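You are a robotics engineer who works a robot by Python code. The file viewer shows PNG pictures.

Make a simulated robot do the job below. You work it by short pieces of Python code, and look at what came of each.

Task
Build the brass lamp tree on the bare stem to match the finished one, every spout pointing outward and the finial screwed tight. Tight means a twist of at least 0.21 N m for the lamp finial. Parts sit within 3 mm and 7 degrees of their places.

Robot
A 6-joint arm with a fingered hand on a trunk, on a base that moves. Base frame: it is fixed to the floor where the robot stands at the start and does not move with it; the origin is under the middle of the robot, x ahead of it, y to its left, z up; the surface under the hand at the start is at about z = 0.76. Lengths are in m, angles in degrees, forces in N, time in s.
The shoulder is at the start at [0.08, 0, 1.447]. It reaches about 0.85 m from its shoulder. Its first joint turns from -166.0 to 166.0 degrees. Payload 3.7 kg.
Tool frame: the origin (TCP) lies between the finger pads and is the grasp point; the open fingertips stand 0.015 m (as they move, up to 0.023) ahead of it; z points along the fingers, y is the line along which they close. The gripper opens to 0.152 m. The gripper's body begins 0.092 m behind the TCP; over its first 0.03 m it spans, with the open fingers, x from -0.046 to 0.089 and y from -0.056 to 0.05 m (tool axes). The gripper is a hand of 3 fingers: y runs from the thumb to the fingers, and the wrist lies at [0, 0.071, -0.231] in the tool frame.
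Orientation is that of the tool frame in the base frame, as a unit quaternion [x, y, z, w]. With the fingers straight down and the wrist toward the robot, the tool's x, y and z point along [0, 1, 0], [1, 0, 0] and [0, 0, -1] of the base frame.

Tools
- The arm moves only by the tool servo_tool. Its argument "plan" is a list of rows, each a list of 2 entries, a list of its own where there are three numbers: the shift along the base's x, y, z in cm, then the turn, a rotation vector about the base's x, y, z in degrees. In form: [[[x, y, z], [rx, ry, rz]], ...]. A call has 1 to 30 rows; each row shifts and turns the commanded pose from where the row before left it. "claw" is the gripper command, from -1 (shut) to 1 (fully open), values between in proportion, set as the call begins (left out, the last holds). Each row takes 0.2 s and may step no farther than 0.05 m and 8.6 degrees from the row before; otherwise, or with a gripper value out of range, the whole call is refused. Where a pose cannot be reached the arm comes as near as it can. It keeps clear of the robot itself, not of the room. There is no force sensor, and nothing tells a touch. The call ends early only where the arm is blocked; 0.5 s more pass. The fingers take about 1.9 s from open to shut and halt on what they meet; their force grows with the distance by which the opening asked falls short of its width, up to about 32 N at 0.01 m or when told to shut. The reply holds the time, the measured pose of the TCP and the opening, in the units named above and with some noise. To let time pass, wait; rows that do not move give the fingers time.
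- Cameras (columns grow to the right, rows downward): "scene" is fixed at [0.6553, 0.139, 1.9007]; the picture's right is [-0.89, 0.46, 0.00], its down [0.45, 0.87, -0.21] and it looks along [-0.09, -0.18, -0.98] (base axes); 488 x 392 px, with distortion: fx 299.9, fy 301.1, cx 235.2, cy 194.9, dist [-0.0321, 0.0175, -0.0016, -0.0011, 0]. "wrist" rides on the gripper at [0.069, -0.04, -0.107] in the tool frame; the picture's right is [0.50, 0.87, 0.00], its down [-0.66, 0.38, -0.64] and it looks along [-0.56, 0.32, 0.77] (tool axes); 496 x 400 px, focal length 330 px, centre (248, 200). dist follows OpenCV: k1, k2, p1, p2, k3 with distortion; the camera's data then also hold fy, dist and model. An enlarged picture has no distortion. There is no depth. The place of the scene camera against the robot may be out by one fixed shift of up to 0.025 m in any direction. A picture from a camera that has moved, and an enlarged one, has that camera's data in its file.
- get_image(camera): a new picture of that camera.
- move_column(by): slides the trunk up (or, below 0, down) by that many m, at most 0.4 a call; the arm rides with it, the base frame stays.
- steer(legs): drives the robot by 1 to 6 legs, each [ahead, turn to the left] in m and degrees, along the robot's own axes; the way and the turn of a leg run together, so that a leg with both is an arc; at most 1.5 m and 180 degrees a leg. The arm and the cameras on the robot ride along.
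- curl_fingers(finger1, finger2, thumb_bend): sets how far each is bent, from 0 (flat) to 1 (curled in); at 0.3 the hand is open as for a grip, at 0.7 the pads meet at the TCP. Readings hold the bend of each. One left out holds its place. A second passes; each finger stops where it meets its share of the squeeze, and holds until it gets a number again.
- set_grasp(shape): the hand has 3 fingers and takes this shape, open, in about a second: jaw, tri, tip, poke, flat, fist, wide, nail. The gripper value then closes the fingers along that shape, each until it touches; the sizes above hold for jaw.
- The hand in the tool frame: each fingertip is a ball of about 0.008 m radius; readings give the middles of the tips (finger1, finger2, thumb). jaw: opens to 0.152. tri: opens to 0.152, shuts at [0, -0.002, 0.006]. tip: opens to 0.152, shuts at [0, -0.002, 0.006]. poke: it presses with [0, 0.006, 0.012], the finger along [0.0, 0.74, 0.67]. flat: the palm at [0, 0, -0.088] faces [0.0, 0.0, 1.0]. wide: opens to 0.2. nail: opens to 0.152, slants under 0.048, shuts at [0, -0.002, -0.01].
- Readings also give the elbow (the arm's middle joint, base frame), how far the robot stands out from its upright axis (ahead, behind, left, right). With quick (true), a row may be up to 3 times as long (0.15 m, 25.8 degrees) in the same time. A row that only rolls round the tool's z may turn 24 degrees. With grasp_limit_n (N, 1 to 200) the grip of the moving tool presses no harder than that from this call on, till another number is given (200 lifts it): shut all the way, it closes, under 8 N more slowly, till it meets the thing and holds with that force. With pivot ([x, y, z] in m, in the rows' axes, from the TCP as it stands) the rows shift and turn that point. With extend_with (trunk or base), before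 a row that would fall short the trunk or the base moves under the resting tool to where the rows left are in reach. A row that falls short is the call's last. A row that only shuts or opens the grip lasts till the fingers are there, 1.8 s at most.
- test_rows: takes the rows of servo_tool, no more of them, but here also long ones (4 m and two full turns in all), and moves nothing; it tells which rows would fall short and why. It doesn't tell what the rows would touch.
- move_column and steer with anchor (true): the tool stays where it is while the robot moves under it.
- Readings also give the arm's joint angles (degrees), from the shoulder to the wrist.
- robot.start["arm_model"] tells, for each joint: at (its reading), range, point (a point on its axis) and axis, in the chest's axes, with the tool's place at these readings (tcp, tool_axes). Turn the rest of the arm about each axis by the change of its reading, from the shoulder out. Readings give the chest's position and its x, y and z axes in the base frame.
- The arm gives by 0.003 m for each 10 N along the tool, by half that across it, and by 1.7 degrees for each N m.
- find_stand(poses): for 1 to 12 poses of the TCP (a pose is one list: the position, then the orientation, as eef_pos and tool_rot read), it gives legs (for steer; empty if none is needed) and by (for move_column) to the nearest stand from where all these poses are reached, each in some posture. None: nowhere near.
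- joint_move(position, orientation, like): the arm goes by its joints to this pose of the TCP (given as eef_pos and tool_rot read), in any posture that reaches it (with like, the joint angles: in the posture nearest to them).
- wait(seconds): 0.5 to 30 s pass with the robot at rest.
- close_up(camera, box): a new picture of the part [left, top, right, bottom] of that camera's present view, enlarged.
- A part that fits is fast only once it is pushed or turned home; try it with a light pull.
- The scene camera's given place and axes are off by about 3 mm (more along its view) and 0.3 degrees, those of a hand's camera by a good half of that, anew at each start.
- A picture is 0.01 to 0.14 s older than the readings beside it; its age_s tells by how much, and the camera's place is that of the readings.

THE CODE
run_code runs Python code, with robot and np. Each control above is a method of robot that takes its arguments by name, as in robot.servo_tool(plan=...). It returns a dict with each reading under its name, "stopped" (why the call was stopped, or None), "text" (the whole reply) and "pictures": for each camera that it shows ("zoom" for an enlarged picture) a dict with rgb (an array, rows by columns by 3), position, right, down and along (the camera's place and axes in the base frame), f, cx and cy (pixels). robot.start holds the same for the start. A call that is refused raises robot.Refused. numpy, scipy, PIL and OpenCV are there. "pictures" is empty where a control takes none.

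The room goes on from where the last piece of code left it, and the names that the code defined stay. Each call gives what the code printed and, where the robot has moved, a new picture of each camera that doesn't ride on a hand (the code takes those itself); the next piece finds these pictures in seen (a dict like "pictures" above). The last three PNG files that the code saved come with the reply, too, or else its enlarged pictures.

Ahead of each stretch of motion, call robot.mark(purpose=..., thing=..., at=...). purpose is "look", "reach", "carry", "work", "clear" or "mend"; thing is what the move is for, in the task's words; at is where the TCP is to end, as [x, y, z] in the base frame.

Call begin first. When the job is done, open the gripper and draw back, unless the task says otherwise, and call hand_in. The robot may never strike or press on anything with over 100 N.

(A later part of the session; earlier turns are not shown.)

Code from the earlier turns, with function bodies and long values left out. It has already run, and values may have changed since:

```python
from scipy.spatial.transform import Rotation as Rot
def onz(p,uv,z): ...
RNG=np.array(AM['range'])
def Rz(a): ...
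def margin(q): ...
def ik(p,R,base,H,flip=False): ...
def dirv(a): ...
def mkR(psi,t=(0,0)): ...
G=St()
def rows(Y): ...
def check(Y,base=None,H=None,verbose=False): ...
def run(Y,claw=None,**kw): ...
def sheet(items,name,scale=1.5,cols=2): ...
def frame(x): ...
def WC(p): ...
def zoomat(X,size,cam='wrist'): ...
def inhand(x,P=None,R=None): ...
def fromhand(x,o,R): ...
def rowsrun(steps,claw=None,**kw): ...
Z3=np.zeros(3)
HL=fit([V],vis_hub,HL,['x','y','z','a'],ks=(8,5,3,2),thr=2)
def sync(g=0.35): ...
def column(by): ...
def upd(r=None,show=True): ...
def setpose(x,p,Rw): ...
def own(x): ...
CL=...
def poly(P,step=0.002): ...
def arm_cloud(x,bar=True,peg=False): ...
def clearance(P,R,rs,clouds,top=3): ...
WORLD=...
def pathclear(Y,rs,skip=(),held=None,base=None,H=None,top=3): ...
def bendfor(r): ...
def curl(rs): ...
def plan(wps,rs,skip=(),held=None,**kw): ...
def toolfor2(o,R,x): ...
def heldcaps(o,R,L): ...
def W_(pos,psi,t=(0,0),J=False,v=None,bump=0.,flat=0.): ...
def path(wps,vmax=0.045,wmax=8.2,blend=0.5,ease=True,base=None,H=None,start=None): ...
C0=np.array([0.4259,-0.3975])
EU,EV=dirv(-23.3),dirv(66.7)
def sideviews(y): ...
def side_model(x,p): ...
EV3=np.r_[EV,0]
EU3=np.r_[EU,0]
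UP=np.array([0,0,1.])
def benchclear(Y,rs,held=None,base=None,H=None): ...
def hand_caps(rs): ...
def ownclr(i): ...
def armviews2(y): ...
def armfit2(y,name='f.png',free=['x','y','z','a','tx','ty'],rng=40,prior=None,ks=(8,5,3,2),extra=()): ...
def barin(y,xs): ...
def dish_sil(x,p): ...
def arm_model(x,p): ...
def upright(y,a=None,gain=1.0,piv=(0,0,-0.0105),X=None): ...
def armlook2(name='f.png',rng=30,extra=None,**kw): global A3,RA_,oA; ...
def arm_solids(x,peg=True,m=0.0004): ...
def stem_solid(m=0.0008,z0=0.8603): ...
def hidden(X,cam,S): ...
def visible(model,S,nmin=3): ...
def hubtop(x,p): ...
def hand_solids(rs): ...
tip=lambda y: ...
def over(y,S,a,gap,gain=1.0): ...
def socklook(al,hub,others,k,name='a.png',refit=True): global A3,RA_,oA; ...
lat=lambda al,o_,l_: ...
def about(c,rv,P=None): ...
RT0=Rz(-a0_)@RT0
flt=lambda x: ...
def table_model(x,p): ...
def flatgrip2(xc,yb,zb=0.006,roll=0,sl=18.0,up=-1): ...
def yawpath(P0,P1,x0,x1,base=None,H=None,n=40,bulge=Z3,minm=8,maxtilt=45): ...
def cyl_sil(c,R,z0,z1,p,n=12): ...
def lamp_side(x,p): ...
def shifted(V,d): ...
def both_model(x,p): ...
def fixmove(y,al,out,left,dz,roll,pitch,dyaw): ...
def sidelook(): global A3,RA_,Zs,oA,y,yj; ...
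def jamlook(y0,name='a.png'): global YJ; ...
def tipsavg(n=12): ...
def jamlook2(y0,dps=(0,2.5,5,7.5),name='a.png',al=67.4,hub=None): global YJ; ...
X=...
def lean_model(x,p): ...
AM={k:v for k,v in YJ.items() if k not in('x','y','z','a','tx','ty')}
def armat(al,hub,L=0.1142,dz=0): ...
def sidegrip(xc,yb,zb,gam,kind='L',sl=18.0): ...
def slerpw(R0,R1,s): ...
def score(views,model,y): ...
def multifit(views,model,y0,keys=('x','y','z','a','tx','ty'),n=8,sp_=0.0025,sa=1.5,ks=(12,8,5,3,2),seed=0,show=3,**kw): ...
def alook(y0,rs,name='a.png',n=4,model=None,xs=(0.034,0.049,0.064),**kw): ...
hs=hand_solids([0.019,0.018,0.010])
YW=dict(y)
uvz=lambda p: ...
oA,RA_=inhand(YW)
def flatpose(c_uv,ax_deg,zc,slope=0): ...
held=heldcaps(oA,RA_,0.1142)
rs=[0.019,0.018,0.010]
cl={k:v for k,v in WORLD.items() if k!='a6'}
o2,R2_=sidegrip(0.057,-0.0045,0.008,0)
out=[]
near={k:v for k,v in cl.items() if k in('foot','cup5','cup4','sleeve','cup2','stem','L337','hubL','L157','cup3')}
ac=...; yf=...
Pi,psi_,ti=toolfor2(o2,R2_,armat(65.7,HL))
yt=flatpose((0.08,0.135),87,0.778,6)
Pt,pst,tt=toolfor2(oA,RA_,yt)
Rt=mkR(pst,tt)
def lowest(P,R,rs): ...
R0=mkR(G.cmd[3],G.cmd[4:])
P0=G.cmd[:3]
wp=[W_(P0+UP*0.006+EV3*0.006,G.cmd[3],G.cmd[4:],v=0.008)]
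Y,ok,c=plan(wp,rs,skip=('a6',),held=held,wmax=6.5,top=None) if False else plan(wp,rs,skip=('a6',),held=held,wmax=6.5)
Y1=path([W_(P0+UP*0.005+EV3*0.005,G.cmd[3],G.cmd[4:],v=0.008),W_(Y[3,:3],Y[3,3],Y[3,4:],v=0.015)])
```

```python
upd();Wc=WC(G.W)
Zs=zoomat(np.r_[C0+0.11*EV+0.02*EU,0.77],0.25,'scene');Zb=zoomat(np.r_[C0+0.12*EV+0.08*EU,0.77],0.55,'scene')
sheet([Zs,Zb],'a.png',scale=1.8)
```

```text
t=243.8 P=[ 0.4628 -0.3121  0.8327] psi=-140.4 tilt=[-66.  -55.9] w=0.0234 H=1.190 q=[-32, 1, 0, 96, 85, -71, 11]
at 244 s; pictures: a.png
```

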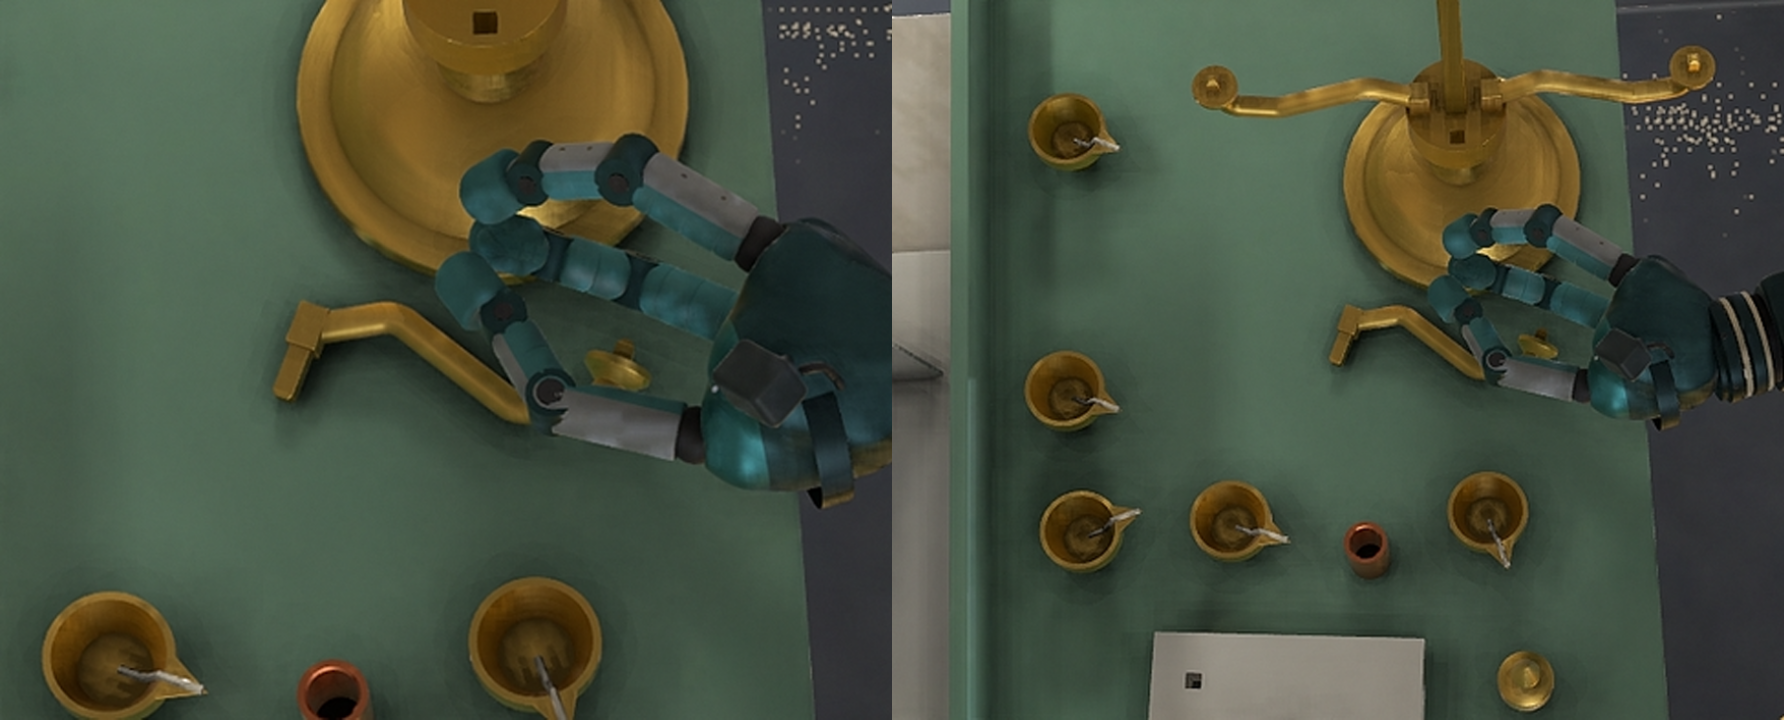

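```python
print(RT0.round(3),own(setpose(AM,np.zeros(3),RT0)))
M=np.diag([1,-1,1.]);RT1=(M@RT0@M)   # mirror image: other side up
print(RT1.round(3))
flt1=lambda x: dict(setpose(AM,np.array([x['x'],x['y'],x['z']]),Rz(x['a'])@RT1),peg=1)
def table_model1(x,p):
    y=flt1(x)
    if 'vis' in x: y['vis']=flt1(x['vis'])
    return side_model(y,p)
hd_=onz(Zs,np.array([[303/1.8,347/1.8]]),0.766)[0];ds_=onz(Zs,np.array([[620/1.8,365/1.8]]),0.773)[0];print(hd_,ds_,uvz(hd_),uvz(ds_))
a0=np.degrees(np.arctan2(*(ds_-hd_)[1::-1]))
loc=RT1@[0.1142,0,0.034];a0-=np.degrees(np.arctan2(loc[1],loc[0]))
hs=hand_solids([0.018,0.018,0.012])
X=multifit([Zs],visible(table_model1,hs),dict(x=hd_[0],y=hd_[1],z=0.7655,a=a0),keys=('x','y','a'),n=6,sp_=0.002,sa=1.5)
Xs=dict(X);yf=flt1(X);ac=arm_cloud(yf,peg=True);print('low',(ac[:,2]-ac[:,3]).min())
sheet([(Zs,table_model1(X,Zs)),(Wc,table_model1(X,Wc))],'a.png',scale=1.8)
```

```text
[[ 0.999 -0.038 -0.003]
 [ 0.     0.074 -0.997]
 [ 0.038  0.997  0.074]] [85.7  -3.28]
[[ 0.999  0.038 -0.003]
 [-0.     0.074  0.997]
 [ 0.038 -0.997  0.074]]
Traceback (most recent call last):
  File "code230", line 9, in <module>
    hd_=onz(Zs,np.array([[303/1.8,347/1.8]]),0.766)[0];ds_=onz(Zs,np.array([[620/1.8,365/1.8]]),0.773)[0];print(hd_,ds_,uvz(hd_),uvz(ds_))
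        ~~~^^^^^^^^^^^^^^^^^^^^^^^^^^^^^^^^^^^^^^^^
  File "code4", line 16, in onz
    o,d=ray(p,uv); return o+d*(z-o[2])/d[2]
        ~~~^^^^^^
  File "code4", line 8, in ray
    u,v=uv
    ^^^
ValueError: not enough values to unpack (expected 2, got 1)
at 244 s; pictures: none, as the robot has not moved
```

```python
hd_=onz(Zs,(303/1.8,347/1.8*392/400),0.766);ds_=onz(Zs,(620/1.8*488/496,365/1.8*392/400),0.773);print(hd_,ds_,uvz(hd_),uvz(ds_))
a0=np.degrees(np.arctan2(*(ds_-hd_)[1::-1]))
loc=RT1@[0.1142,0,0.034];a0-=np.degrees(np.arctan2(loc[1],loc[0]))
hs=hand_solids([0.018,0.018,0.012])
X=multifit([Zs],visible(table_model1,hs),dict(x=hd_[0],y=hd_[1],z=0.7655,a=a0),keys=('x','y','a'),n=8,sp_=0.002,sa=1.5)
Xs=dict(X);yf=flt1(X);ac=arm_cloud(yf,peg=True);print('low',(ac[:,2]-ac[:,3]).min())
sheet([(Zs,table_model1(X,Zs)),(Wc,table_model1(X,Wc))],'a.png',scale=1.8)
o,R=frame(yf);c=poly(CL['L'],0.0005)
for s in (0,0.0284,0.04,0.057,0.07,0.0825,0.1,0.1142): print(s,uvz(o+R@[s,0,np.interp(s,*c.T)]))
def gripdef(xc,yb,zb,gam,side,thumb_top,kind='L',sl=18.0):
    """side=+1: tool z along the arm's +y; gam leans it toward the top grip"""
    c=poly(CL[kind],0.0005);hc=np.interp(xc,*c.T);s=np.radians(sl);g=np.radians(gam)
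    n=np.array([np.sin(s),0,np.cos(s)]);e=np.array([0,float(side),0]);zt=e*np.cos(g)-n*np.sin(g);yt=(-n*np.cos(g)-e*np.sin(g))*(1 if thumb_top else -1)
    Rt=np.stack([np.cross(yt,zt),yt,zt],1);tcp=np.array([xc,0,hc])-Rt@[0,yb,zb];return -Rt.T@tcp,Rt.T
cl={k:v for k,v in WORLD.items()}
for tt_ in (1,0):
    o2,R2_=gripdef(0.057,-0.0045,0.008,0,1,tt_)
    for nm,x in (('pick',yf),('ins',armat(245.7,HL)),('pre',armat(245.7,HL,dz=0.025))):
        P,ps,t=toolfor2(o2,R2_,x);R=mkR(ps,t)
        print(tt_,nm,uvz(P),round(ps),t.round(0),[(H,round(margin(ik(P,R,G.base,H)))) for H in (1.1,1.19,1.27)],ik(P,R,G.base,G.H),clearance(P,R,[0.018,0.018,0.028 if nm=='pick' else 0.014],cl,3))
print(RNG)
```

```text
[ 0.5331 -0.336   0.766 ] [ 0.433  -0.2746  0.773 ] u 0.0741 v 0.0989 z 0.7660 u -0.0421 v 0.1157 z 0.7730
   (110, 159) {'x': 0.5351, 'y': -0.3367, 'a': 132.1}
   (110, 159) {'x': 0.5351, 'y': -0.3367, 'a': 132.1}
   (110, 159) {'x': 0.5351, 'y': -0.3367, 'a': 132.1}
low 0.759117650284114
0 u 0.0719 v 0.0894 z 0.7663
0.0284 u 0.0407 v 0.0894 z 0.7683
0.04 u 0.0317 v 0.0976 z 0.7685
0.057 u 0.0185 v 0.1097 z 0.7687
0.07 u 0.0085 v 0.1189 z 0.7689
0.0825 u -0.0012 v 0.1278 z 0.7691
0.1 u -0.0189 v 0.1313 z 0.7701
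0.1142 u -0.0395 v 0.1203 z 0.7720
1 pick u 0.0221 v 0.1134 z 0.7763 24 [-1.  5.] [(1.1, -8), (1.19, 2), (1.27, 16)] [ -65.3569   45.5687    0.       57.2637  -45.9532 -113.1734  -86.0019] [(9.9, 'thd', 'foot'), (10.7, 'tht', 'foot'), (16.3, 'thm', 'foot')]
1 ins u -0.0092 v -0.0759 z 0.8704 -222 [-37. -82.] [(1.1, 32), (1.19, 6), (1.27, -99)] [-19.1707  42.0322   0.      19.0962 139.9309 -83.516   68.4103] [(10.9, 'f2m', 'hubL'), (12.3, 'f2d', 'hubL'), (15.2, 'f2p', 'L157')]
1 pre u -0.0092 v -0.0759 z 0.8954 -222 [-37. -82.] [(1.1, 34), (1.19, 26), (1.27, -99)] [-19.1707  34.6769   0.      40.375  138.0208 -72.9879  77.7322] [(7.5, 'f2p', 'L157'), (11.0, 'f2m', 'L157'), (13.8, 'palm', 'L157')]
0 pick u 0.0160 v 0.1068 z 0.7771 -156 [-1.  5.] [(1.1, -3), (1.19, 9), (1.27, 22)] [ -48.9848   39.8237    0.       71.4022   36.9623 -106.1416  105.4135] [(0.4, 'wrist', 'stem'), (7.7, 'f1d', 'foot'), (9.6, 'f1t', 'foot')]
0 ins u -0.0093 v -0.0787 z 0.8790 -42 [-37. -82.] [(1.1, 14), (1.19, 25), (1.27, 10)] [-17.2537  40.0371   0.      56.4446  52.0245 -89.9722 -58.79  ] [(-19.3, 'cam', 'L157'), (-7.7, 'brk', 'L157'), (18.4, 'palm', 'L157')]
0 pre u -0.0093 v -0.0787 z 0.9040 -42 [-37. -82.] [(1.1, 12), (1.19, 22), (1.27, 26)] [-17.2537  40.1906   0.      61.5759  52.1408 -93.2212 -54.6199] [(-19.9, 'cam', 'L157'), (-12.2, 'brk', 'L157'), (17.9, 'palm', 'L157')]
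[[-164.  164.]
 [ -66.  124.]
 [   0.    0.]
 [   2.  147.]
 [-164.  164.]
 [-115.   55.]
 [-172.  172.]]
at 244 s; pictures: a.png
```

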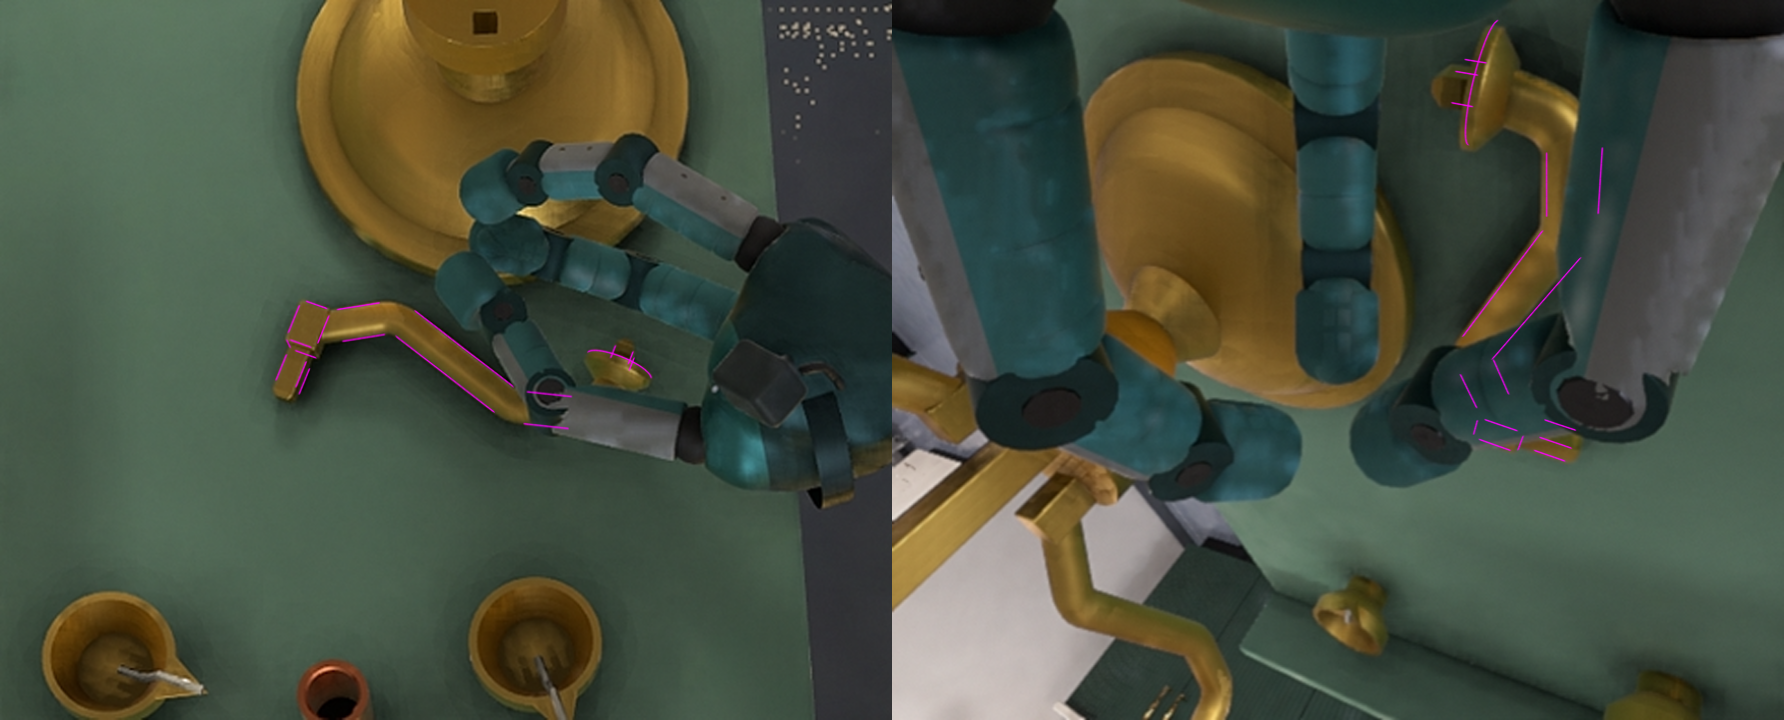

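```python
oG,RG=gripdef(0.057,-0.0045,0.0079,0,1,1)
Pg,psg,tg=toolfor2(oG,RG,yf);o,R=frame(yf);cb=o+R@[0.057,0,np.interp(0.057,*c.T)]
tg=np.array([-1.0,0.3])*0+np.array(tg)*0.15;Rg=mkR(psg,tg);Pg=cb-Rg@[0,-0.0045,0.0079];print(Pg,psg,tg)
Ppre=Pg+Rg@[0,0.003,-0.022];rs=[0.018,0.018,0.028]
WORLD['a6']=arm_cloud(yf,peg=True)
by=0.09;st=G.cmd.copy();Yc=np.array([st+np.r_[0,0,by*s,0,0,0] for s in np.linspace(0,1,6)]);pathclear(Yc,[0.018,0.018,0.012])
st[2]+=by;H1=G.H+by
for mid in (None,(0.0,0.15,0.93),(0.01,0.16,0.90)):
    wp=[W_(Ppre+UP*0.05+EV3*0.015,psg,tg,J=True,flat=0.0),W_(Ppre,psg,tg,v=0.025)]
    if mid is not None:
        y_,t_=slerpw(mkR(st[3],st[4:]),Rg,0.15);wp=[W_(np.r_[C0+EU*mid[0]+EV*mid[1],mid[2]],y_,t_)]+wp
    Y,ok,c_=plan(wp,rs,start=st,H=H1,wmax=8.4);benchclear(Y,rs,H=H1)
check(Y,H=H1,verbose=True)
```

```text
[ 0.4905 -0.3022  0.7766] 24.14434670276239 [-0.1833  0.6918]
  clear mm [(14.8, 'a6', 'f2p', 1), (31.2, 'foot', 'f2p', 1), (42.9, 'hubL', 'f1d', 1)]
rows 24 min margin 3.6 end margin 12.6 max joint step 7.3 max tilt 86.5
  clear mm [(3.7, 'a6', 'thp', 15), (24.4, 'foot', 'tht', 24), (26.2, 'cup5', 'thp', 10)]
  bench (0.004, 'tht', 16)
rows 24 min margin 2.9 end margin 12.6 max joint step 7.4 max tilt 86.5
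  clear mm [(11.1, 'a6', 'thm', 16), (24.4, 'foot', 'tht', 24), (25.6, 'cup5', 'thp', 11)]
  bench (0.015, 'tht', 16)
rows 24 min margin 3.1 end margin 12.6 max joint step 7.2 max tilt 86.5
  clear mm [(0.8, 'cup5', 'thp', 10), (4.4, 'a6', 'thp', 16), (24.4, 'foot', 'tht', 24)]
  bench (0.002, 'tht', 15)
rows 24 min margin 3.1 end margin 12.6 max joint step 7.2 max tilt 86.5
[   0.462   -0.312    0.925 -140.604  -66.11   -55.852] [-32.   1.   0.  97.  85. -71.  11.]
[   0.468   -0.303    0.921 -135.244  -62.647  -57.862] [-32.   1.   0.  97.  82. -74.  12.]
[   0.48    -0.284    0.913 -124.461  -55.681  -61.905] [-32.   1.   0.  98.  78. -80.  10.]
[   0.491   -0.266    0.905 -113.62   -48.76   -65.87 ] [-33.   2.   0.  98.  74. -86.   7.]
[   0.502   -0.257    0.894 -103.059  -43.178  -68.267] [-34.   3.   0.  97.  70. -89.   2.]
[  0.512  -0.258   0.882 -93.377 -39.381 -68.462] [-36.   5.   0.  95.  64. -91.  -2.]
[  0.52   -0.26    0.87  -83.891 -35.57  -68.115] [-38.   7.   0.  93.  58. -92.  -7.]
[  0.527  -0.261   0.858 -74.534 -31.579 -67.352] [-39.   9.   0.  91.  52. -93. -11.]
[  0.534  -0.262   0.847 -65.365 -27.499 -66.094] [-41.  12.   0.  89.  46. -94. -16.]
[  0.539  -0.263   0.836 -56.442 -23.429 -64.289] [-43.  14.   0.  88.  40. -96. -21.]
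[  0.543  -0.264   0.826 -47.813 -19.468 -61.905] [-44.  16.   0.  86.  34. -97. -25.]
[  0.545  -0.264   0.816 -39.515 -15.707 -58.936] [-46.  18.   0.  84.  28. -98. -30.]
[  0.546  -0.265   0.808 -31.578 -12.226 -55.392] [-48.  20.   0.  82.  22. -99. -35.]
[  0.546  -0.266   0.801 -24.022  -9.093 -51.301] [ -49.   22.    0.   80.   16. -101.  -39.]
[  0.544  -0.268   0.796 -16.86   -6.358 -46.698] [ -51.   24.    0.   78.   10. -102.  -44.]
[  0.541  -0.27    0.793 -10.1    -4.058 -41.624] [ -53.   27.    0.   76.    3. -103.  -49.]
[  0.536  -0.272   0.792  -3.746  -2.217 -36.123] [ -55.   29.    0.   74.   -3. -105.  -54.]
[  0.531  -0.275   0.794   2.2    -0.844 -30.237] [ -57.   31.    0.   72.  -10. -106.  -59.]
[  0.525  -0.277   0.799   7.734   0.063 -24.007] [ -59.   33.    0.   69.  -16. -108.  -64.]
[  0.518  -0.28    0.808  12.852   0.516 -17.468] [ -60.   36.    0.   67.  -23. -109.  -70.]
[  0.511  -0.283   0.82   17.541   0.539 -10.651] [ -62.   38.    0.   65.  -30. -111.  -75.]
[ 0.503 -0.286  0.836 21.798  0.174 -3.588] [ -64.   41.    0.   62.  -37. -112.  -81.]
[ 0.497 -0.293  0.827 24.116 -0.178  0.638] [ -65.   43.    0.   56.  -41. -109.  -81.]
[ 0.495 -0.298  0.808 24.144 -0.183  0.692] [ -64.   43.    0.   50.  -40. -105.  -78.]
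[ 0.494 -0.301  0.799 24.144 -0.183  0.692] [ -64.   44.    0.   47.  -39. -102.  -77.]
at 244 s; pictures: none, as the robot has not moved
```

```python
for by,bump,dz in ((0.09,0.03,0.02),(0.09,0.045,0.02),(0.10,0.04,0.015),(0.10,0.055,0.015)):
    st=G.cmd.copy();st[2]+=by;H1=G.H+by
    y_,t_=slerpw(mkR(st[3],st[4:]),Rg,0.15)
    wp=[W_(np.r_[C0+EU*0.0+EV*0.135,0.935],y_,t_),W_(Ppre+UP*dz+EV3*0.01,psg-3,tg+np.array([0,-3.]),J=True,bump=bump),W_(Ppre,psg,tg,v=0.02)]
    Y,ok,c_=plan(wp,rs,start=st,H=H1,wmax=8.4);benchclear(Y,rs,H=H1);print(by,bump,Y[:,2].round(3),margin(ik(Pg,Rg,G.base,H1)))
```

```text
rows 23 min margin 5.5 end margin 12.6 max joint step 7.7 max tilt 86.5
  clear mm [(12.3, 'a6', 'tht', 19), (24.4, 'foot', 'tht', 23), (31.9, 'hubL', 'thp', 23)]
  bench (0.024, 'tht', 18)
0.09 0.03 [0.925 0.926 0.93  0.933 0.929 0.919 0.908 0.897 0.887 0.876 0.866 0.856 0.847 0.838 0.829 0.822 0.816 0.811 0.809 0.808 0.811 0.814 0.805 0.799] 17.206043056025493
rows 23 min margin 3.2 end margin 12.6 max joint step 7.7 max tilt 86.5
  clear mm [(15.2, 'a6', 'f1t', 23), (24.4, 'foot', 'tht', 23), (31.9, 'hubL', 'thp', 23)]
  bench (0.024, 'f1t', 23)
0.09 0.045 [0.925 0.926 0.93  0.933 0.931 0.923 0.914 0.906 0.897 0.889 0.88  0.871 0.861 0.852 0.844 0.835 0.828 0.822 0.817 0.815 0.815 0.815 0.805 0.799] 17.206043056025493
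rows 23 min margin 5.8 end margin 14.6 max joint step 7.5 max tilt 86.5
  clear mm [(12.1, 'a6', 'tht', 19), (24.4, 'foot', 'tht', 23), (31.9, 'hubL', 'thp', 23)]
  bench (0.024, 'f1t', 23)
0.1 0.04 [0.935 0.935 0.935 0.935 0.93  0.921 0.911 0.901 0.892 0.882 0.872 0.863 0.853 0.844 0.835 0.827 0.82  0.814 0.81  0.808 0.808 0.81  0.805 0.799] 19.740158369851173
rows 23 min margin 3.2 end margin 14.6 max joint step 7.5 max tilt 86.5
  clear mm [(15.2, 'a6', 'f1t', 23), (24.4, 'foot', 'tht', 23), (31.9, 'hubL', 'thp', 23)]
  bench (0.024, 'f1t', 23)
0.1 0.055 [0.935 0.935 0.935 0.935 0.932 0.925 0.917 0.91  0.902 0.894 0.886 0.877 0.868 0.859 0.85  0.841 0.832 0.825 0.819 0.815 0.812 0.812 0.805 0.799] 19.740158369851173
at 244 s; pictures: none, as the robot has not moved
```

```python
robot.mark(purpose='mend',thing='long arm',at=[float(v) for v in Pg])
r=column(0.10)
r=curl([0.0165,0.0165,0.028])
y_,t_=slerpw(mkR(G.cmd[3],G.cmd[4:]),Rg,0.15)
wp=[W_(np.r_[C0+EU*0.0+EV*0.135,0.935],y_,t_),W_(Ppre+UP*0.015+EV3*0.01,psg-3,tg+np.array([0,-3.]),J=True,bump=0.052),W_(Ppre+UP*0.002,psg,tg,v=0.02)]
Y,ok,c_=plan(wp,rs,wmax=8.4);benchclear(Y,rs)
t=robot.test_rows(plan=rows(Y))['text'];print(t)
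assert ok and c_>8 and 'every row' in t
r=run(Y);sync()
Wc=WC(G.W);VV=sideviews(yf);m=visible(table_model1,hand_solids(rs))
X=multifit([Wc]+VV,m,Xs,keys=('x','y','z','a'),n=6,sp_=0.002,sa=1)
yw=flt1(X);print(barin(yw,[0.042,0.057,0.072]))
sheet([(Wc,m(X,Wc))]+[(V,m(X,V)) for V in VV],'a.png',scale=1.5)
```

```text
t=246.1 P=[ 0.4629 -0.3124  0.9319] psi=-140.6 tilt=[-66.  -55.8] w=0.0112 H=1.289 q=[-32, 1, 0, 96, 85, -71, 11]
  lag mm/deg [ 0.2 -0.4 -2.9] [0.03 0.09 0.06]
t=246.9 P=[ 0.4628 -0.3122  0.9324] psi=-140.6 tilt=[-66.1 -55.8] w=0.0261 H=1.289 q=[-32, 1, 0, 96, 85, -71, 11]
tips [[0.0147, 0.0095, 0.0072], [-0.0147, 0.0095, 0.0057], [0.0003, -0.0292, 0.0063]] [0.65, 0.65, 0.59]
rows 23 min margin 3.4 end margin 13.7 max joint step 7.5 max tilt 86.5
  clear mm [(16.9, 'a6', 'f1t', 23), (25.9, 'foot', 'tht', 23), (31.9, 'hubL', 'thp', 23)]
  bench (0.026, 'f1t', 23)
every row is in reach
fingertips at the last pose, as now bent (base frame): [[0.495, -0.284, 0.795], [0.508, -0.311, 0.794], [0.467, -0.313, 0.795]]
t=252.1 P=[ 0.4945 -0.3012  0.8022] psi=23.9 tilt=[-0.   0.5] w=0.0261 H=1.289 q=[-64, 45, 0, 44, -39, -101, -75]
  lag mm/deg [ 1.1 -0.4  1.2] [-0.23  0.19 -0.11]
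   (234, 564) {'x': 0.5354, 'y': -0.336, 'z': 0.7675, 'a': 132.1}
   (233, 564) {'x': 0.5353, 'y': -0.336, 'z': 0.7676, 'a': 132.1}
   (229, 564) {'x': 0.5354, 'y': -0.336, 'z': 0.7676, 'a': 132.1}
[[-0.0147 -0.0079  0.0317]
 [ 0.0011 -0.0079  0.0315]
 [ 0.0169 -0.008   0.0314]]
at 252 s; pictures: scene, a.png
```

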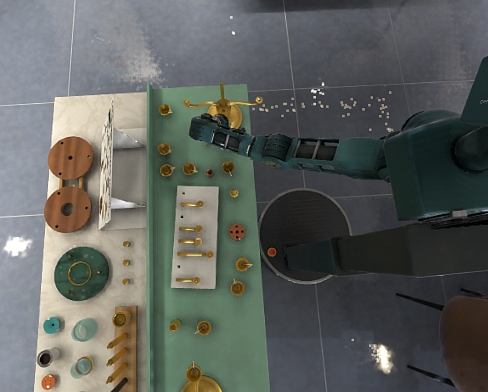

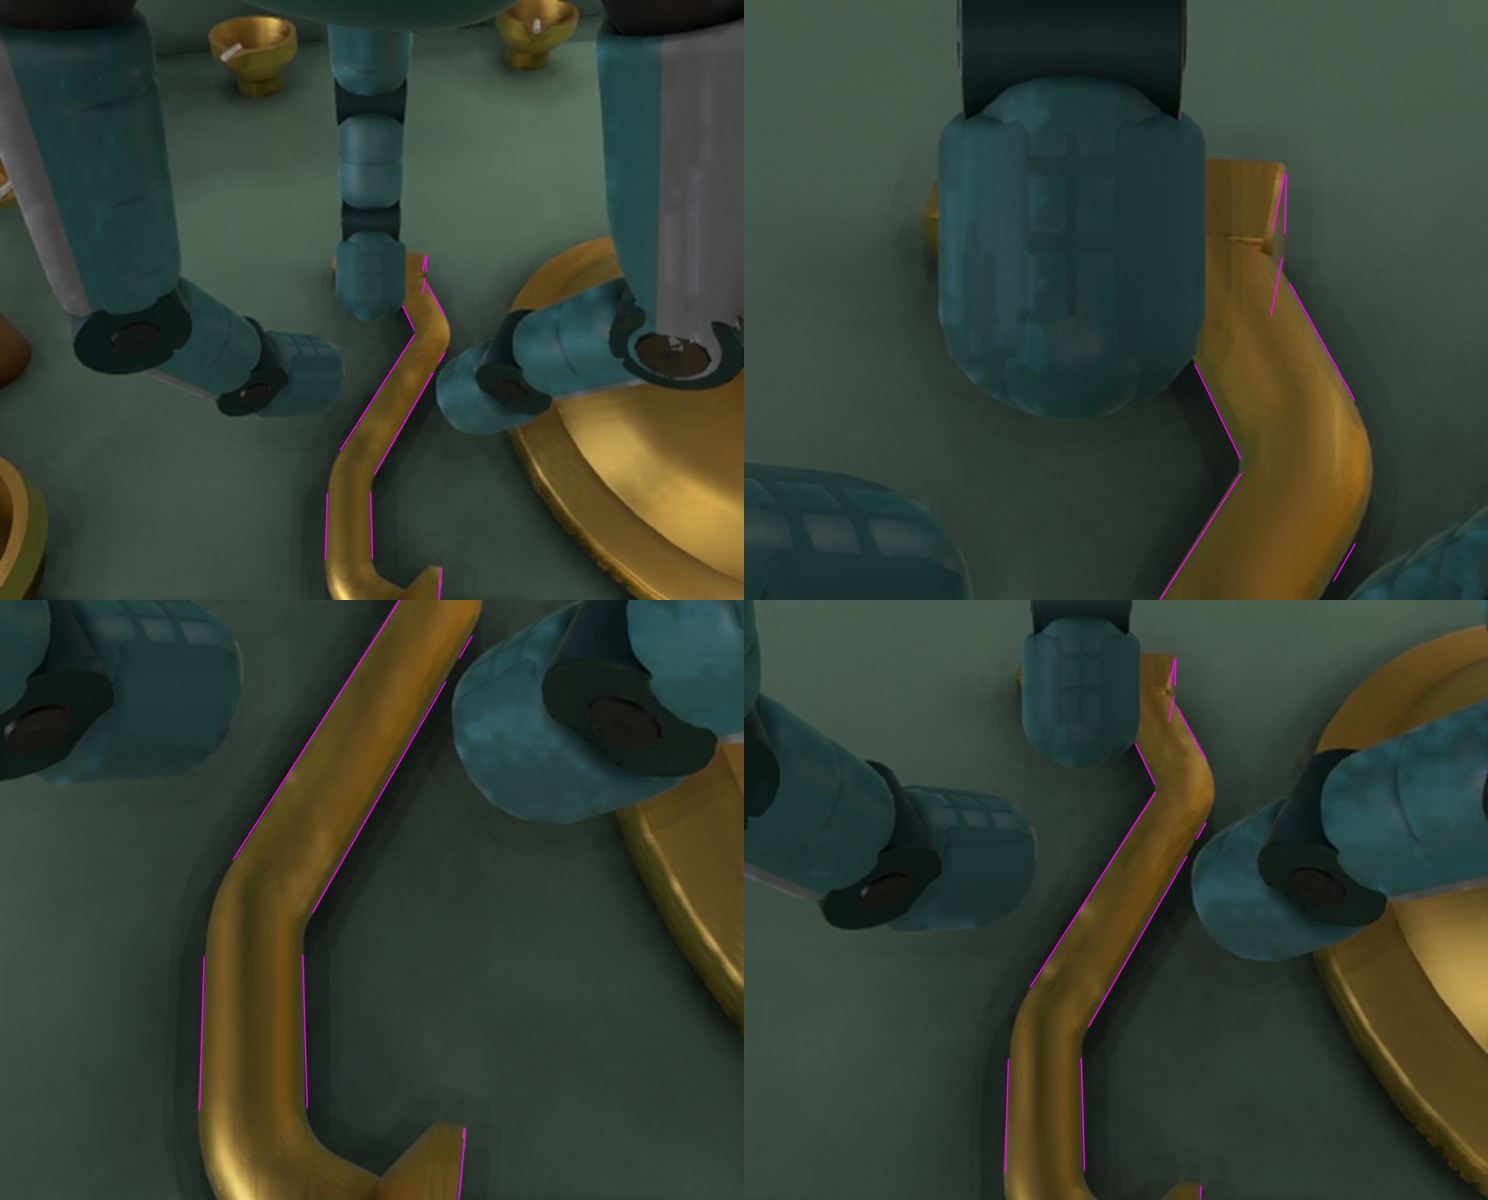

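```python
Xw=dict(X)
d1=G.R@[0.0008,-0.0008,0.0195];d2=G.R@[0,-0.002,0.0035]
r=rowsrun([(d1*0.3,Z3),(d1*0.42,Z3),(d1*0.28,Z3),(d2*0.7,Z3),(d2*0.3,Z3)])
def tlook(X0,rs,model=table_model1,ff=flt1):
    y0=ff(X0);Wc=WC(G.W);VV=sideviews(y0);m=visible(model,hand_solids(rs))
    X=multifit([Wc]+VV,m,X0,keys=('x','y','z','a'),n=5,sp_=0.001,sa=0.7,ks=(8,5,3,2),show=2)
    print(barin(ff(X),[0.042,0.057,0.072]),G.last['fingertips'])
    sheet([(Wc,m(X,Wc))]+[(V,m(X,V)) for V in VV],'a.png',scale=1.5);return X
X=tlook(Xw,rs)
```

```text
t=253.5 P=[ 0.4912 -0.3021  0.7769] psi=23.8 tilt=[-0.   0.5] w=0.0261 H=1.289 q=[-64, 46, 0, 36, -38, -96, -71]
  cmd [ 0.4908 -0.3015  0.778  24.0656 -0.1174  0.6543] lag mm [ 0.1 -0.8 -1.3]
   (183, 484) {'x': 0.5362, 'y': -0.3364, 'z': 0.7667, 'a': 132.0}
   (183, 484) {'x': 0.5362, 'y': -0.3364, 'z': 0.7667, 'a': 132.0}
[[-0.0158 -0.004   0.0072]
 [-0.     -0.0041  0.007 ]
 [ 0.0157 -0.0042  0.0069]] [[0.0147, 0.0095, 0.0072], [-0.0147, 0.0095, 0.0057], [0.0003, -0.0292, 0.0063]]
at 254 s; pictures: scene, a.png
```

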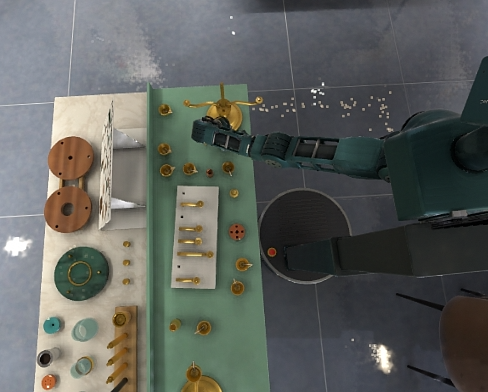

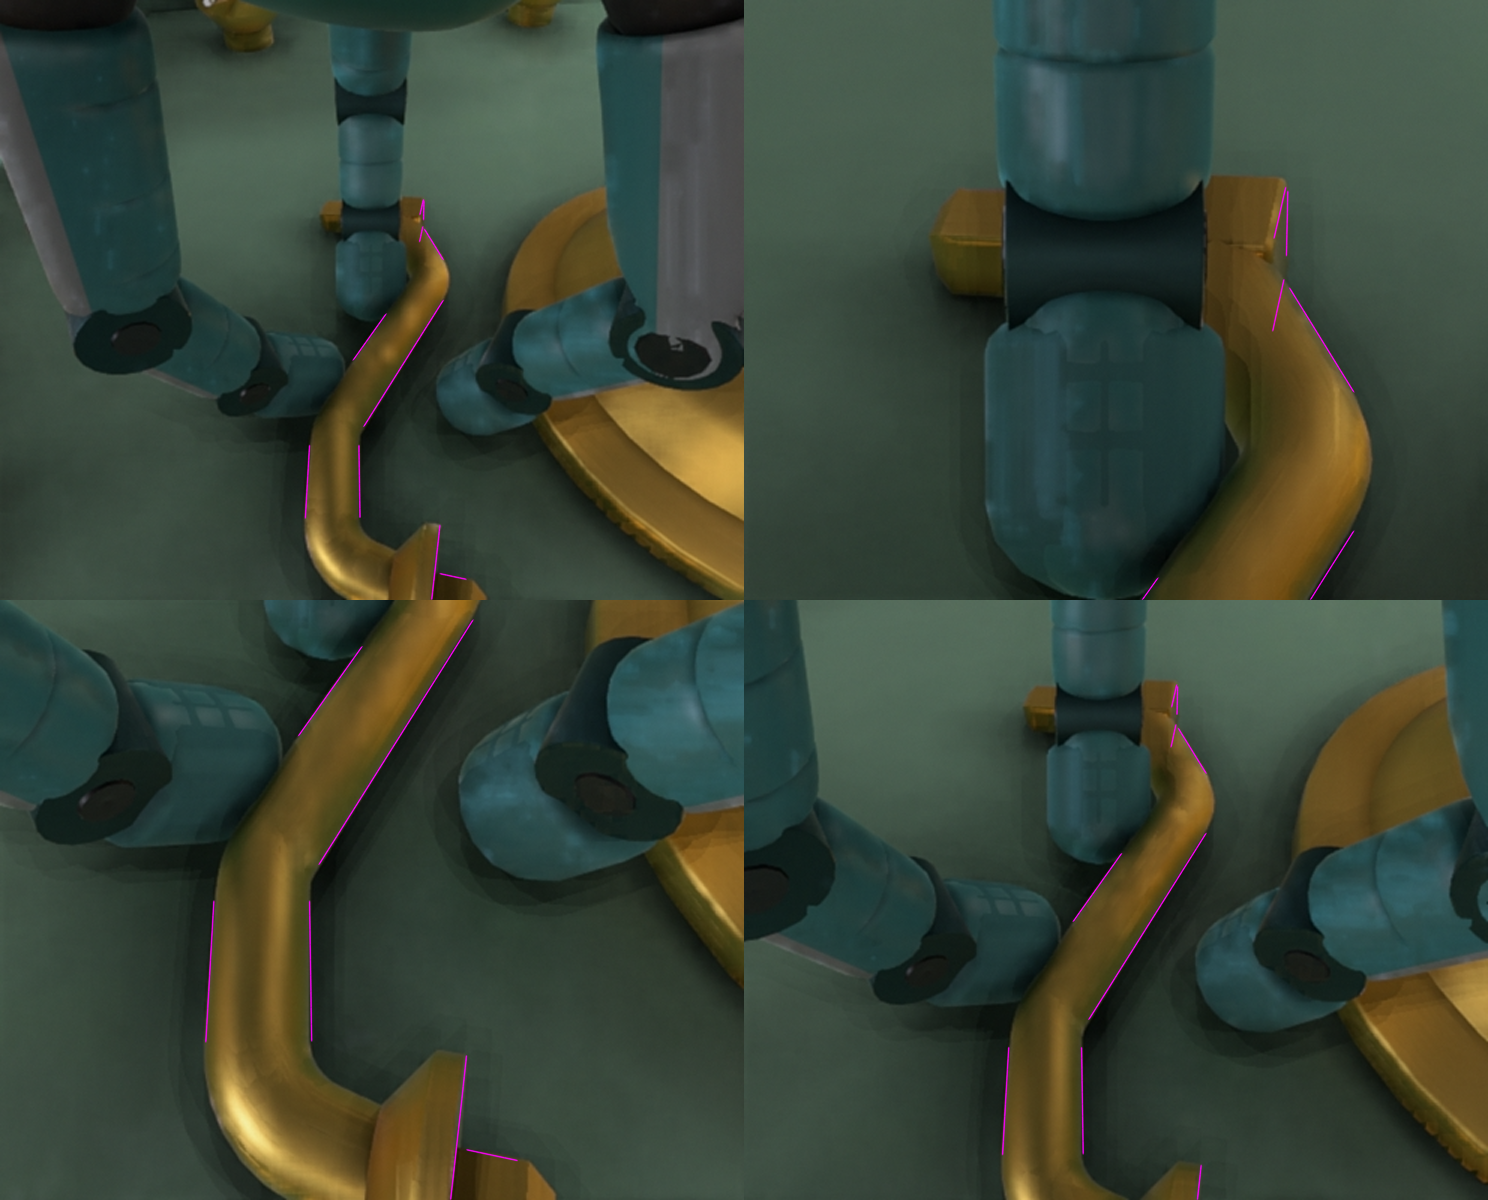

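```python
Xw=dict(X);yw=flt1(X)
r=robot.curl_fingers(thumb_bend=bendfor(0.010));upd(r);print(r['bend'])
y0=dict(yw);p_=frame(yw)[0]+G.R@[0,0.002,0];y0.update(x=p_[0],y=p_[1],z=p_[2])
y=alook(y0,[0.02,0.02,0.013],n=6,xs=(0.042,0.057,0.072))
```

```text
t=254.7 P=[ 0.4911 -0.3022  0.7772] psi=23.8 tilt=[-0.   0.5] w=0.0132 H=1.289 q=[-64, 46, 0, 36, -38, -96, -71]
[0.64, 0.64, 0.68]
   (146, 436) {'x': 0.5374, 'y': -0.3354, 'z': 0.7694, 'a': 130.2, 'tx': 55.3, 'ty': -64.4}
   (145, 436) {'x': 0.5374, 'y': -0.3355, 'z': 0.7695, 'a': 130.2, 'tx': 55.4, 'ty': -64.6}
moved mm [-0.6  0.2  2.8] deg [-1.9 -0.4 -1.4] own [-84.86  -0.74] a 130.2
[[-0.0145 -0.0015  0.0056]
 [ 0.0013 -0.0012  0.006 ]
 [ 0.017  -0.0009  0.0063]] [[0.0155, 0.009, 0.0059], [-0.017, 0.01, 0.0054], [0.0002, -0.0133, 0.0071]]
at 255 s; pictures: scene, a.png
```

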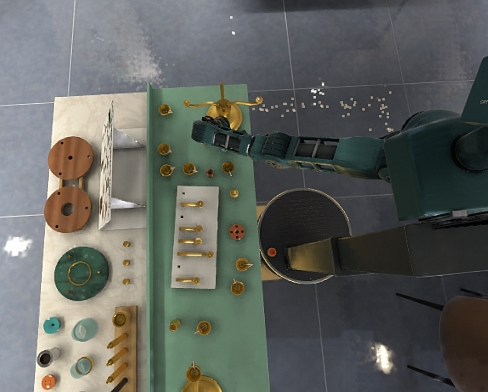

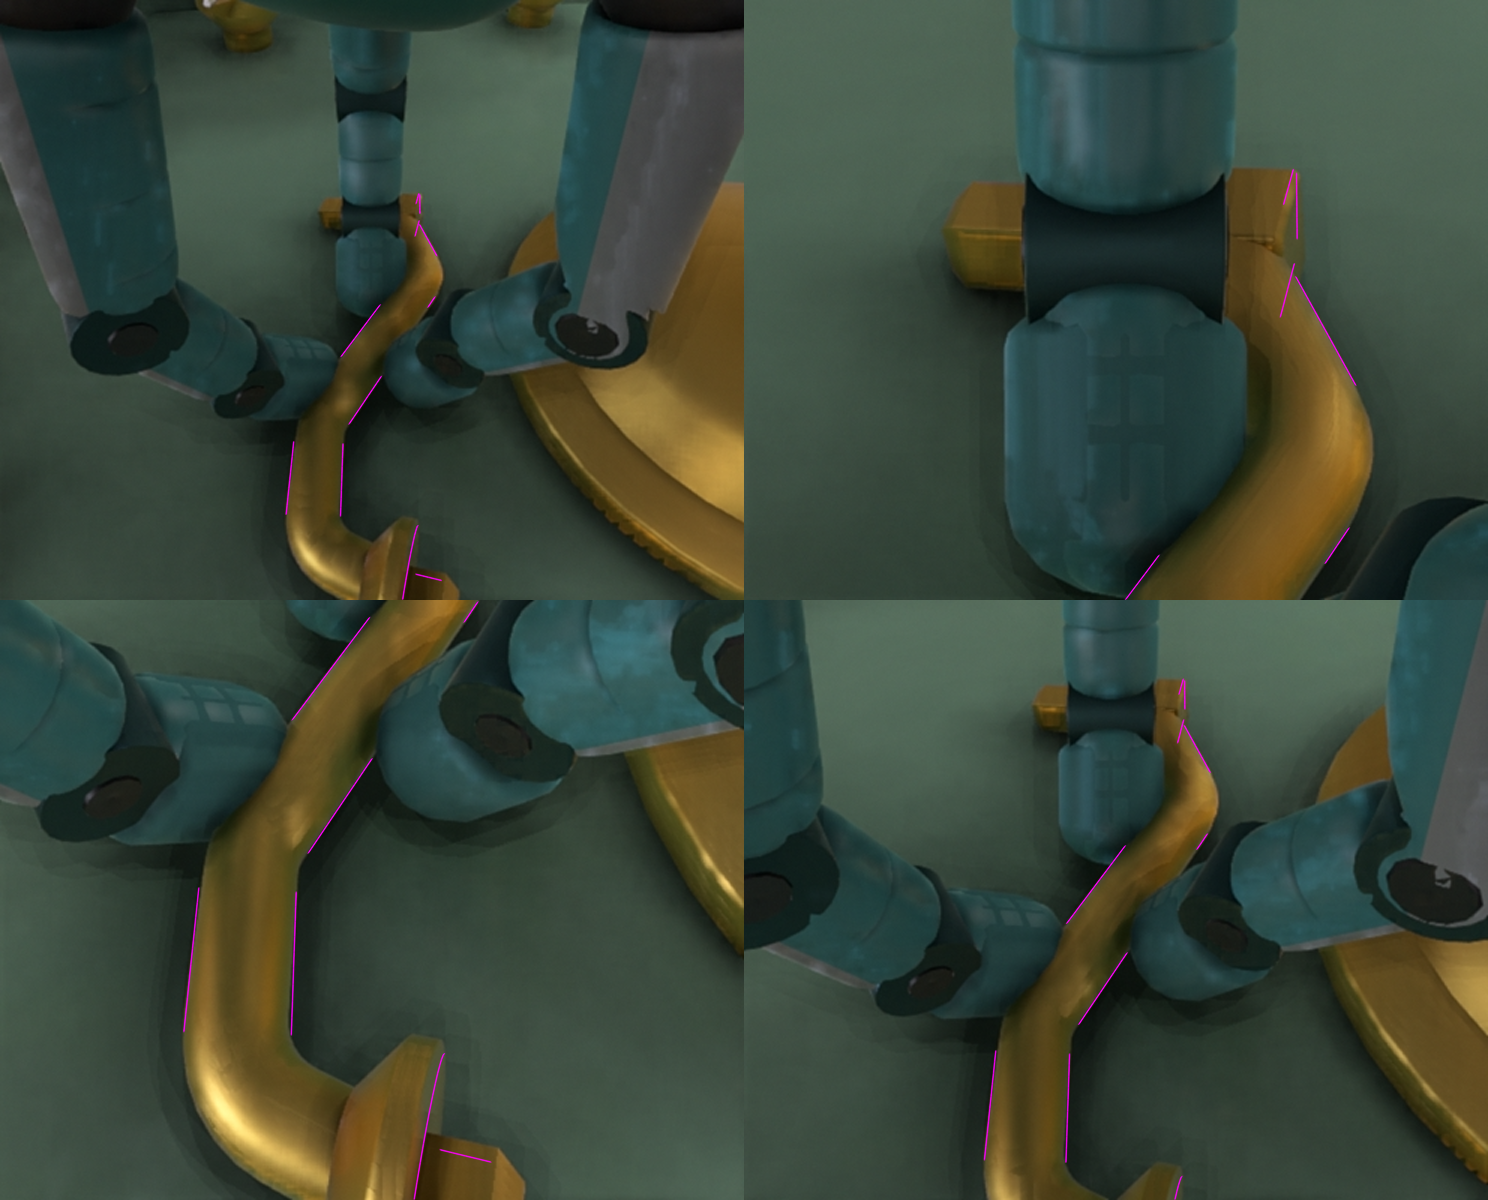

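```python
A3=dict(y);oA,RA_=inhand(y);held=heldcaps(oA,RA_,0.1142);rs=[0.019,0.019,0.013];WORLD.pop('a6',None)
AL=245.7
yp=armat(AL,HL,dz=0.021+0.012);yp['x']+=0.004*dirv(AL)[0];yp['y']+=0.004*dirv(AL)[1]
Pp,psp,tp=toolfor2(oA,RA_,yp);print(uvz(Pp),psp,tp)
for H in (1.1,1.13,1.15,1.17,1.19): print(H,[round(margin(ik(Pp+UP*d,mkR(psp,tp),G.base,H))) for d in (0,-0.033)],ik(Pp,mkR(psp,tp),G.base,H))
by=-0.14
P0=G.cmd[:3];Ph=Pp-UP*by
for bump,dv in ((0,0.0),(0.03,0.0),(0.0,0.05)):
    wp=[W_(P0+UP*0.008,G.cmd[3],G.cmd[4:],v=0.008),W_(P0+UP*0.04+EV3*0.01,G.cmd[3],G.cmd[4:]+np.array([-3,-6.]),v=0.03),W_(Ph+EV3*dv-EU3*dv*0.5,psp,tp,J=True,bump=bump)]+([W_(Ph,psp,tp)] if dv else [])
    Y,ok,c_=plan(wp,rs,held=held,wmax=8.4);benchclear(Y[2:],rs,held)
check(Y,verbose=True)
```

```text
u -0.0073 v -0.0798 z 0.9074 139.09626934473638 [-34.7989 -77.8428]
1.1 [43, 39] [-18.5515  31.5435   0.      72.9191 120.9475 -54.2255 104.117 ]
1.13 [40, 36] [-18.5515  31.1526   0.      67.0917 124.4925 -57.5907  97.7996]
1.15 [37, 34] [-18.5515  31.2716   0.      62.5371 126.6714 -60.1729  93.5859]
1.17 [35, 32] [-18.5515  31.7688   0.      57.279  128.7073 -63.0851  89.3044]
1.19 [33, 23] [-18.5515  32.7632   0.      51.0458 130.6101 -66.4304  84.846 ]
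rows 37 min margin 10.2 end margin 37.4 max joint step 17.1 max tilt 85.3
  clear mm [(-30.0, 'stem', 'palm', 25), (-12.5, 'L337', 'f2p', 18), (19.9, 'foot', 'thd', 1)]
  bench (0.01, 'held', 5)
rows 37 min margin 10.1 end margin 37.4 max joint step 17.2 max tilt 85.3
  clear mm [(-29.9, 'stem', 'palm', 25), (-9.7, 'L337', 'held', 15), (19.9, 'foot', 'thd', 1)]
  bench (0.011, 'held', 0)
rows 38 min margin 10.2 end margin 37.4 max joint step 17.4 max tilt 85.3
  clear mm [(-21.5, 'stem', 'f1p', 24), (-14.0, 'L337', 'f2p', 17), (10.9, 'hubL', 'held', 26)]
  bench (0.008, 'held', 5)
rows 38 min margin 10.2 end margin 37.4 max joint step 17.4 max tilt 85.3
[ 0.491 -0.301  0.778 24.066 -0.117  0.654] [-64.  45.   0.  38. -39. -96. -72.]
[ 0.491 -0.301  0.782 24.065 -0.198  0.494] [-64.  44.   0.  40. -39. -98. -73.]
[ 0.492 -0.3    0.79  24.056 -0.63  -0.38 ] [ -64.   43.    0.   46.  -39. -100.  -75.]
[ 0.498 -0.295  0.813 22.555 -3.196 -6.685] [ -63.   37.    0.   64.  -36. -105.  -77.]
[  0.51   -0.301   0.812  17.775  -4.895 -13.222] [ -62.   35.    0.   66.  -31. -104.  -72.]
[  0.521  -0.309   0.81   12.282  -6.687 -19.191] [ -60.   35.    0.   67.  -25. -102.  -66.]
[  0.531  -0.317   0.81    6.38   -8.835 -24.718] [ -59.   34.    0.   67.  -20. -100.  -60.]
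[  0.54   -0.325   0.812   0.072 -11.342 -29.755] [-57.  34.   0.  68. -15. -99. -54.]
[  0.547  -0.333   0.816  -6.64  -14.196 -34.254] [-56.  33.   0.  68.  -9. -97. -48.]
[  0.552  -0.342   0.821 -13.754 -17.367 -38.167] [-54.  33.   0.  69.  -4. -96. -42.]
[  0.556  -0.351   0.827 -21.261 -20.807 -41.45 ] [-53.  32.   0.  69.   1. -94. -36.]
[  0.558  -0.36    0.834 -29.146 -24.451 -44.067] [-51.  32.   0.  70.   5. -93. -31.]
[  0.558  -0.369   0.841 -37.388 -28.216 -45.999] [-50.  31.   0.  70.  10. -91. -25.]
[  0.556  -0.378   0.849 -45.953 -32.006 -47.243] [-49.  31.   0.  71.  15. -90. -20.]
[  0.553  -0.387   0.856 -54.797 -35.71  -47.824] [-47.  30.   0.  71.  20. -88. -14.]
[  0.549  -0.395   0.863 -63.868 -39.216 -47.791] [-46.  30.   0.  71.  25. -87.  -9.]
[  0.544  -0.403   0.87  -73.102 -42.413 -47.224] [-44.  30.   0.  72.  29. -85.  -4.]
[  0.537  -0.41    0.877 -82.429 -45.203 -46.23 ] [-43.  29.   0.  72.  34. -84.   2.]
[  0.53   -0.417   0.883 -91.776 -47.507 -44.936] [-42.  29.   0.  73.  39. -82.   7.]
[   0.523   -0.423    0.888 -101.071  -49.272  -43.484] [-40.  28.   0.  73.  43. -81.  12.]
[   0.515   -0.428    0.894 -110.245  -50.474  -42.02 ] [-39.  28.   0.  74.  48. -80.  17.]
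[   0.507   -0.432    0.899 -119.235  -51.119  -40.685] [-38.  27.   0.  74.  53. -78.  22.]
[   0.499   -0.435    0.904 -127.991  -51.239  -39.607] [-36.  27.   0.  75.  57. -77.  28.]
[   0.491   -0.437    0.909 -136.472  -50.887  -38.892] [-35.  26.   0.  75.  62. -75.  33.]
[   0.483   -0.439    0.914 -144.649  -50.132  -38.625] [-34.  26.   0.  76.  66. -74.  38.]
[   0.475   -0.44     0.919 -152.504  -49.051  -38.868] [-33.  25.   0.  76.  71. -73.  43.]
[   0.468   -0.44     0.925 -160.028  -47.724  -39.658] [-31.  25.   0.  76.  76. -71.  48.]
[   0.461   -0.439    0.932 -167.221  -46.23   -41.013] [-30.  25.   0.  77.  80. -70.  53.]
[   0.455   -0.438    0.939 -174.089  -44.643  -42.933] [-29.  24.   0.  77.  85. -68.  59.]
[   0.448   -0.436    0.948 -180.645  -43.03   -45.409] [-27.  24.   0.  78.  89. -67.  64.]
[   0.441   -0.434    0.958 -186.901  -41.45   -48.416] [-26.  23.   0.  78.  94. -65.  69.]
[   0.435   -0.432    0.968 -192.875  -39.954  -51.928] [-25.  23.   0.  79.  98. -64.  74.]
[   0.427   -0.429    0.981 -198.586  -38.584  -55.911] [-23.  22.   0.  79. 103. -63.  79.]
[   0.419   -0.425    0.994 -204.052  -37.377  -60.329] [-22.  22.   0.  80. 107. -61.  84.]
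[   0.41    -0.422    1.009 -209.292  -36.36   -65.144] [-21.  21.   0.  80. 112. -60.  89.]
[   0.4     -0.418    1.024 -214.325  -35.556  -70.319] [-19.  21.   0.  80. 116. -58.  95.]
[   0.389   -0.418    1.041 -219.18   -34.968  -75.802] [-18.  21.   0.  80. 121. -57.  99.]
[   0.387   -0.45     1.047 -220.857  -34.803  -77.787] [-18.  28.   0.  69. 125. -59.  97.]
[   0.388   -0.468    1.047 -220.904  -34.799  -77.843] [-19.  31.   0.  63. 127. -60.  94.]
at 255 s; pictures: none, as the robot has not moved
```

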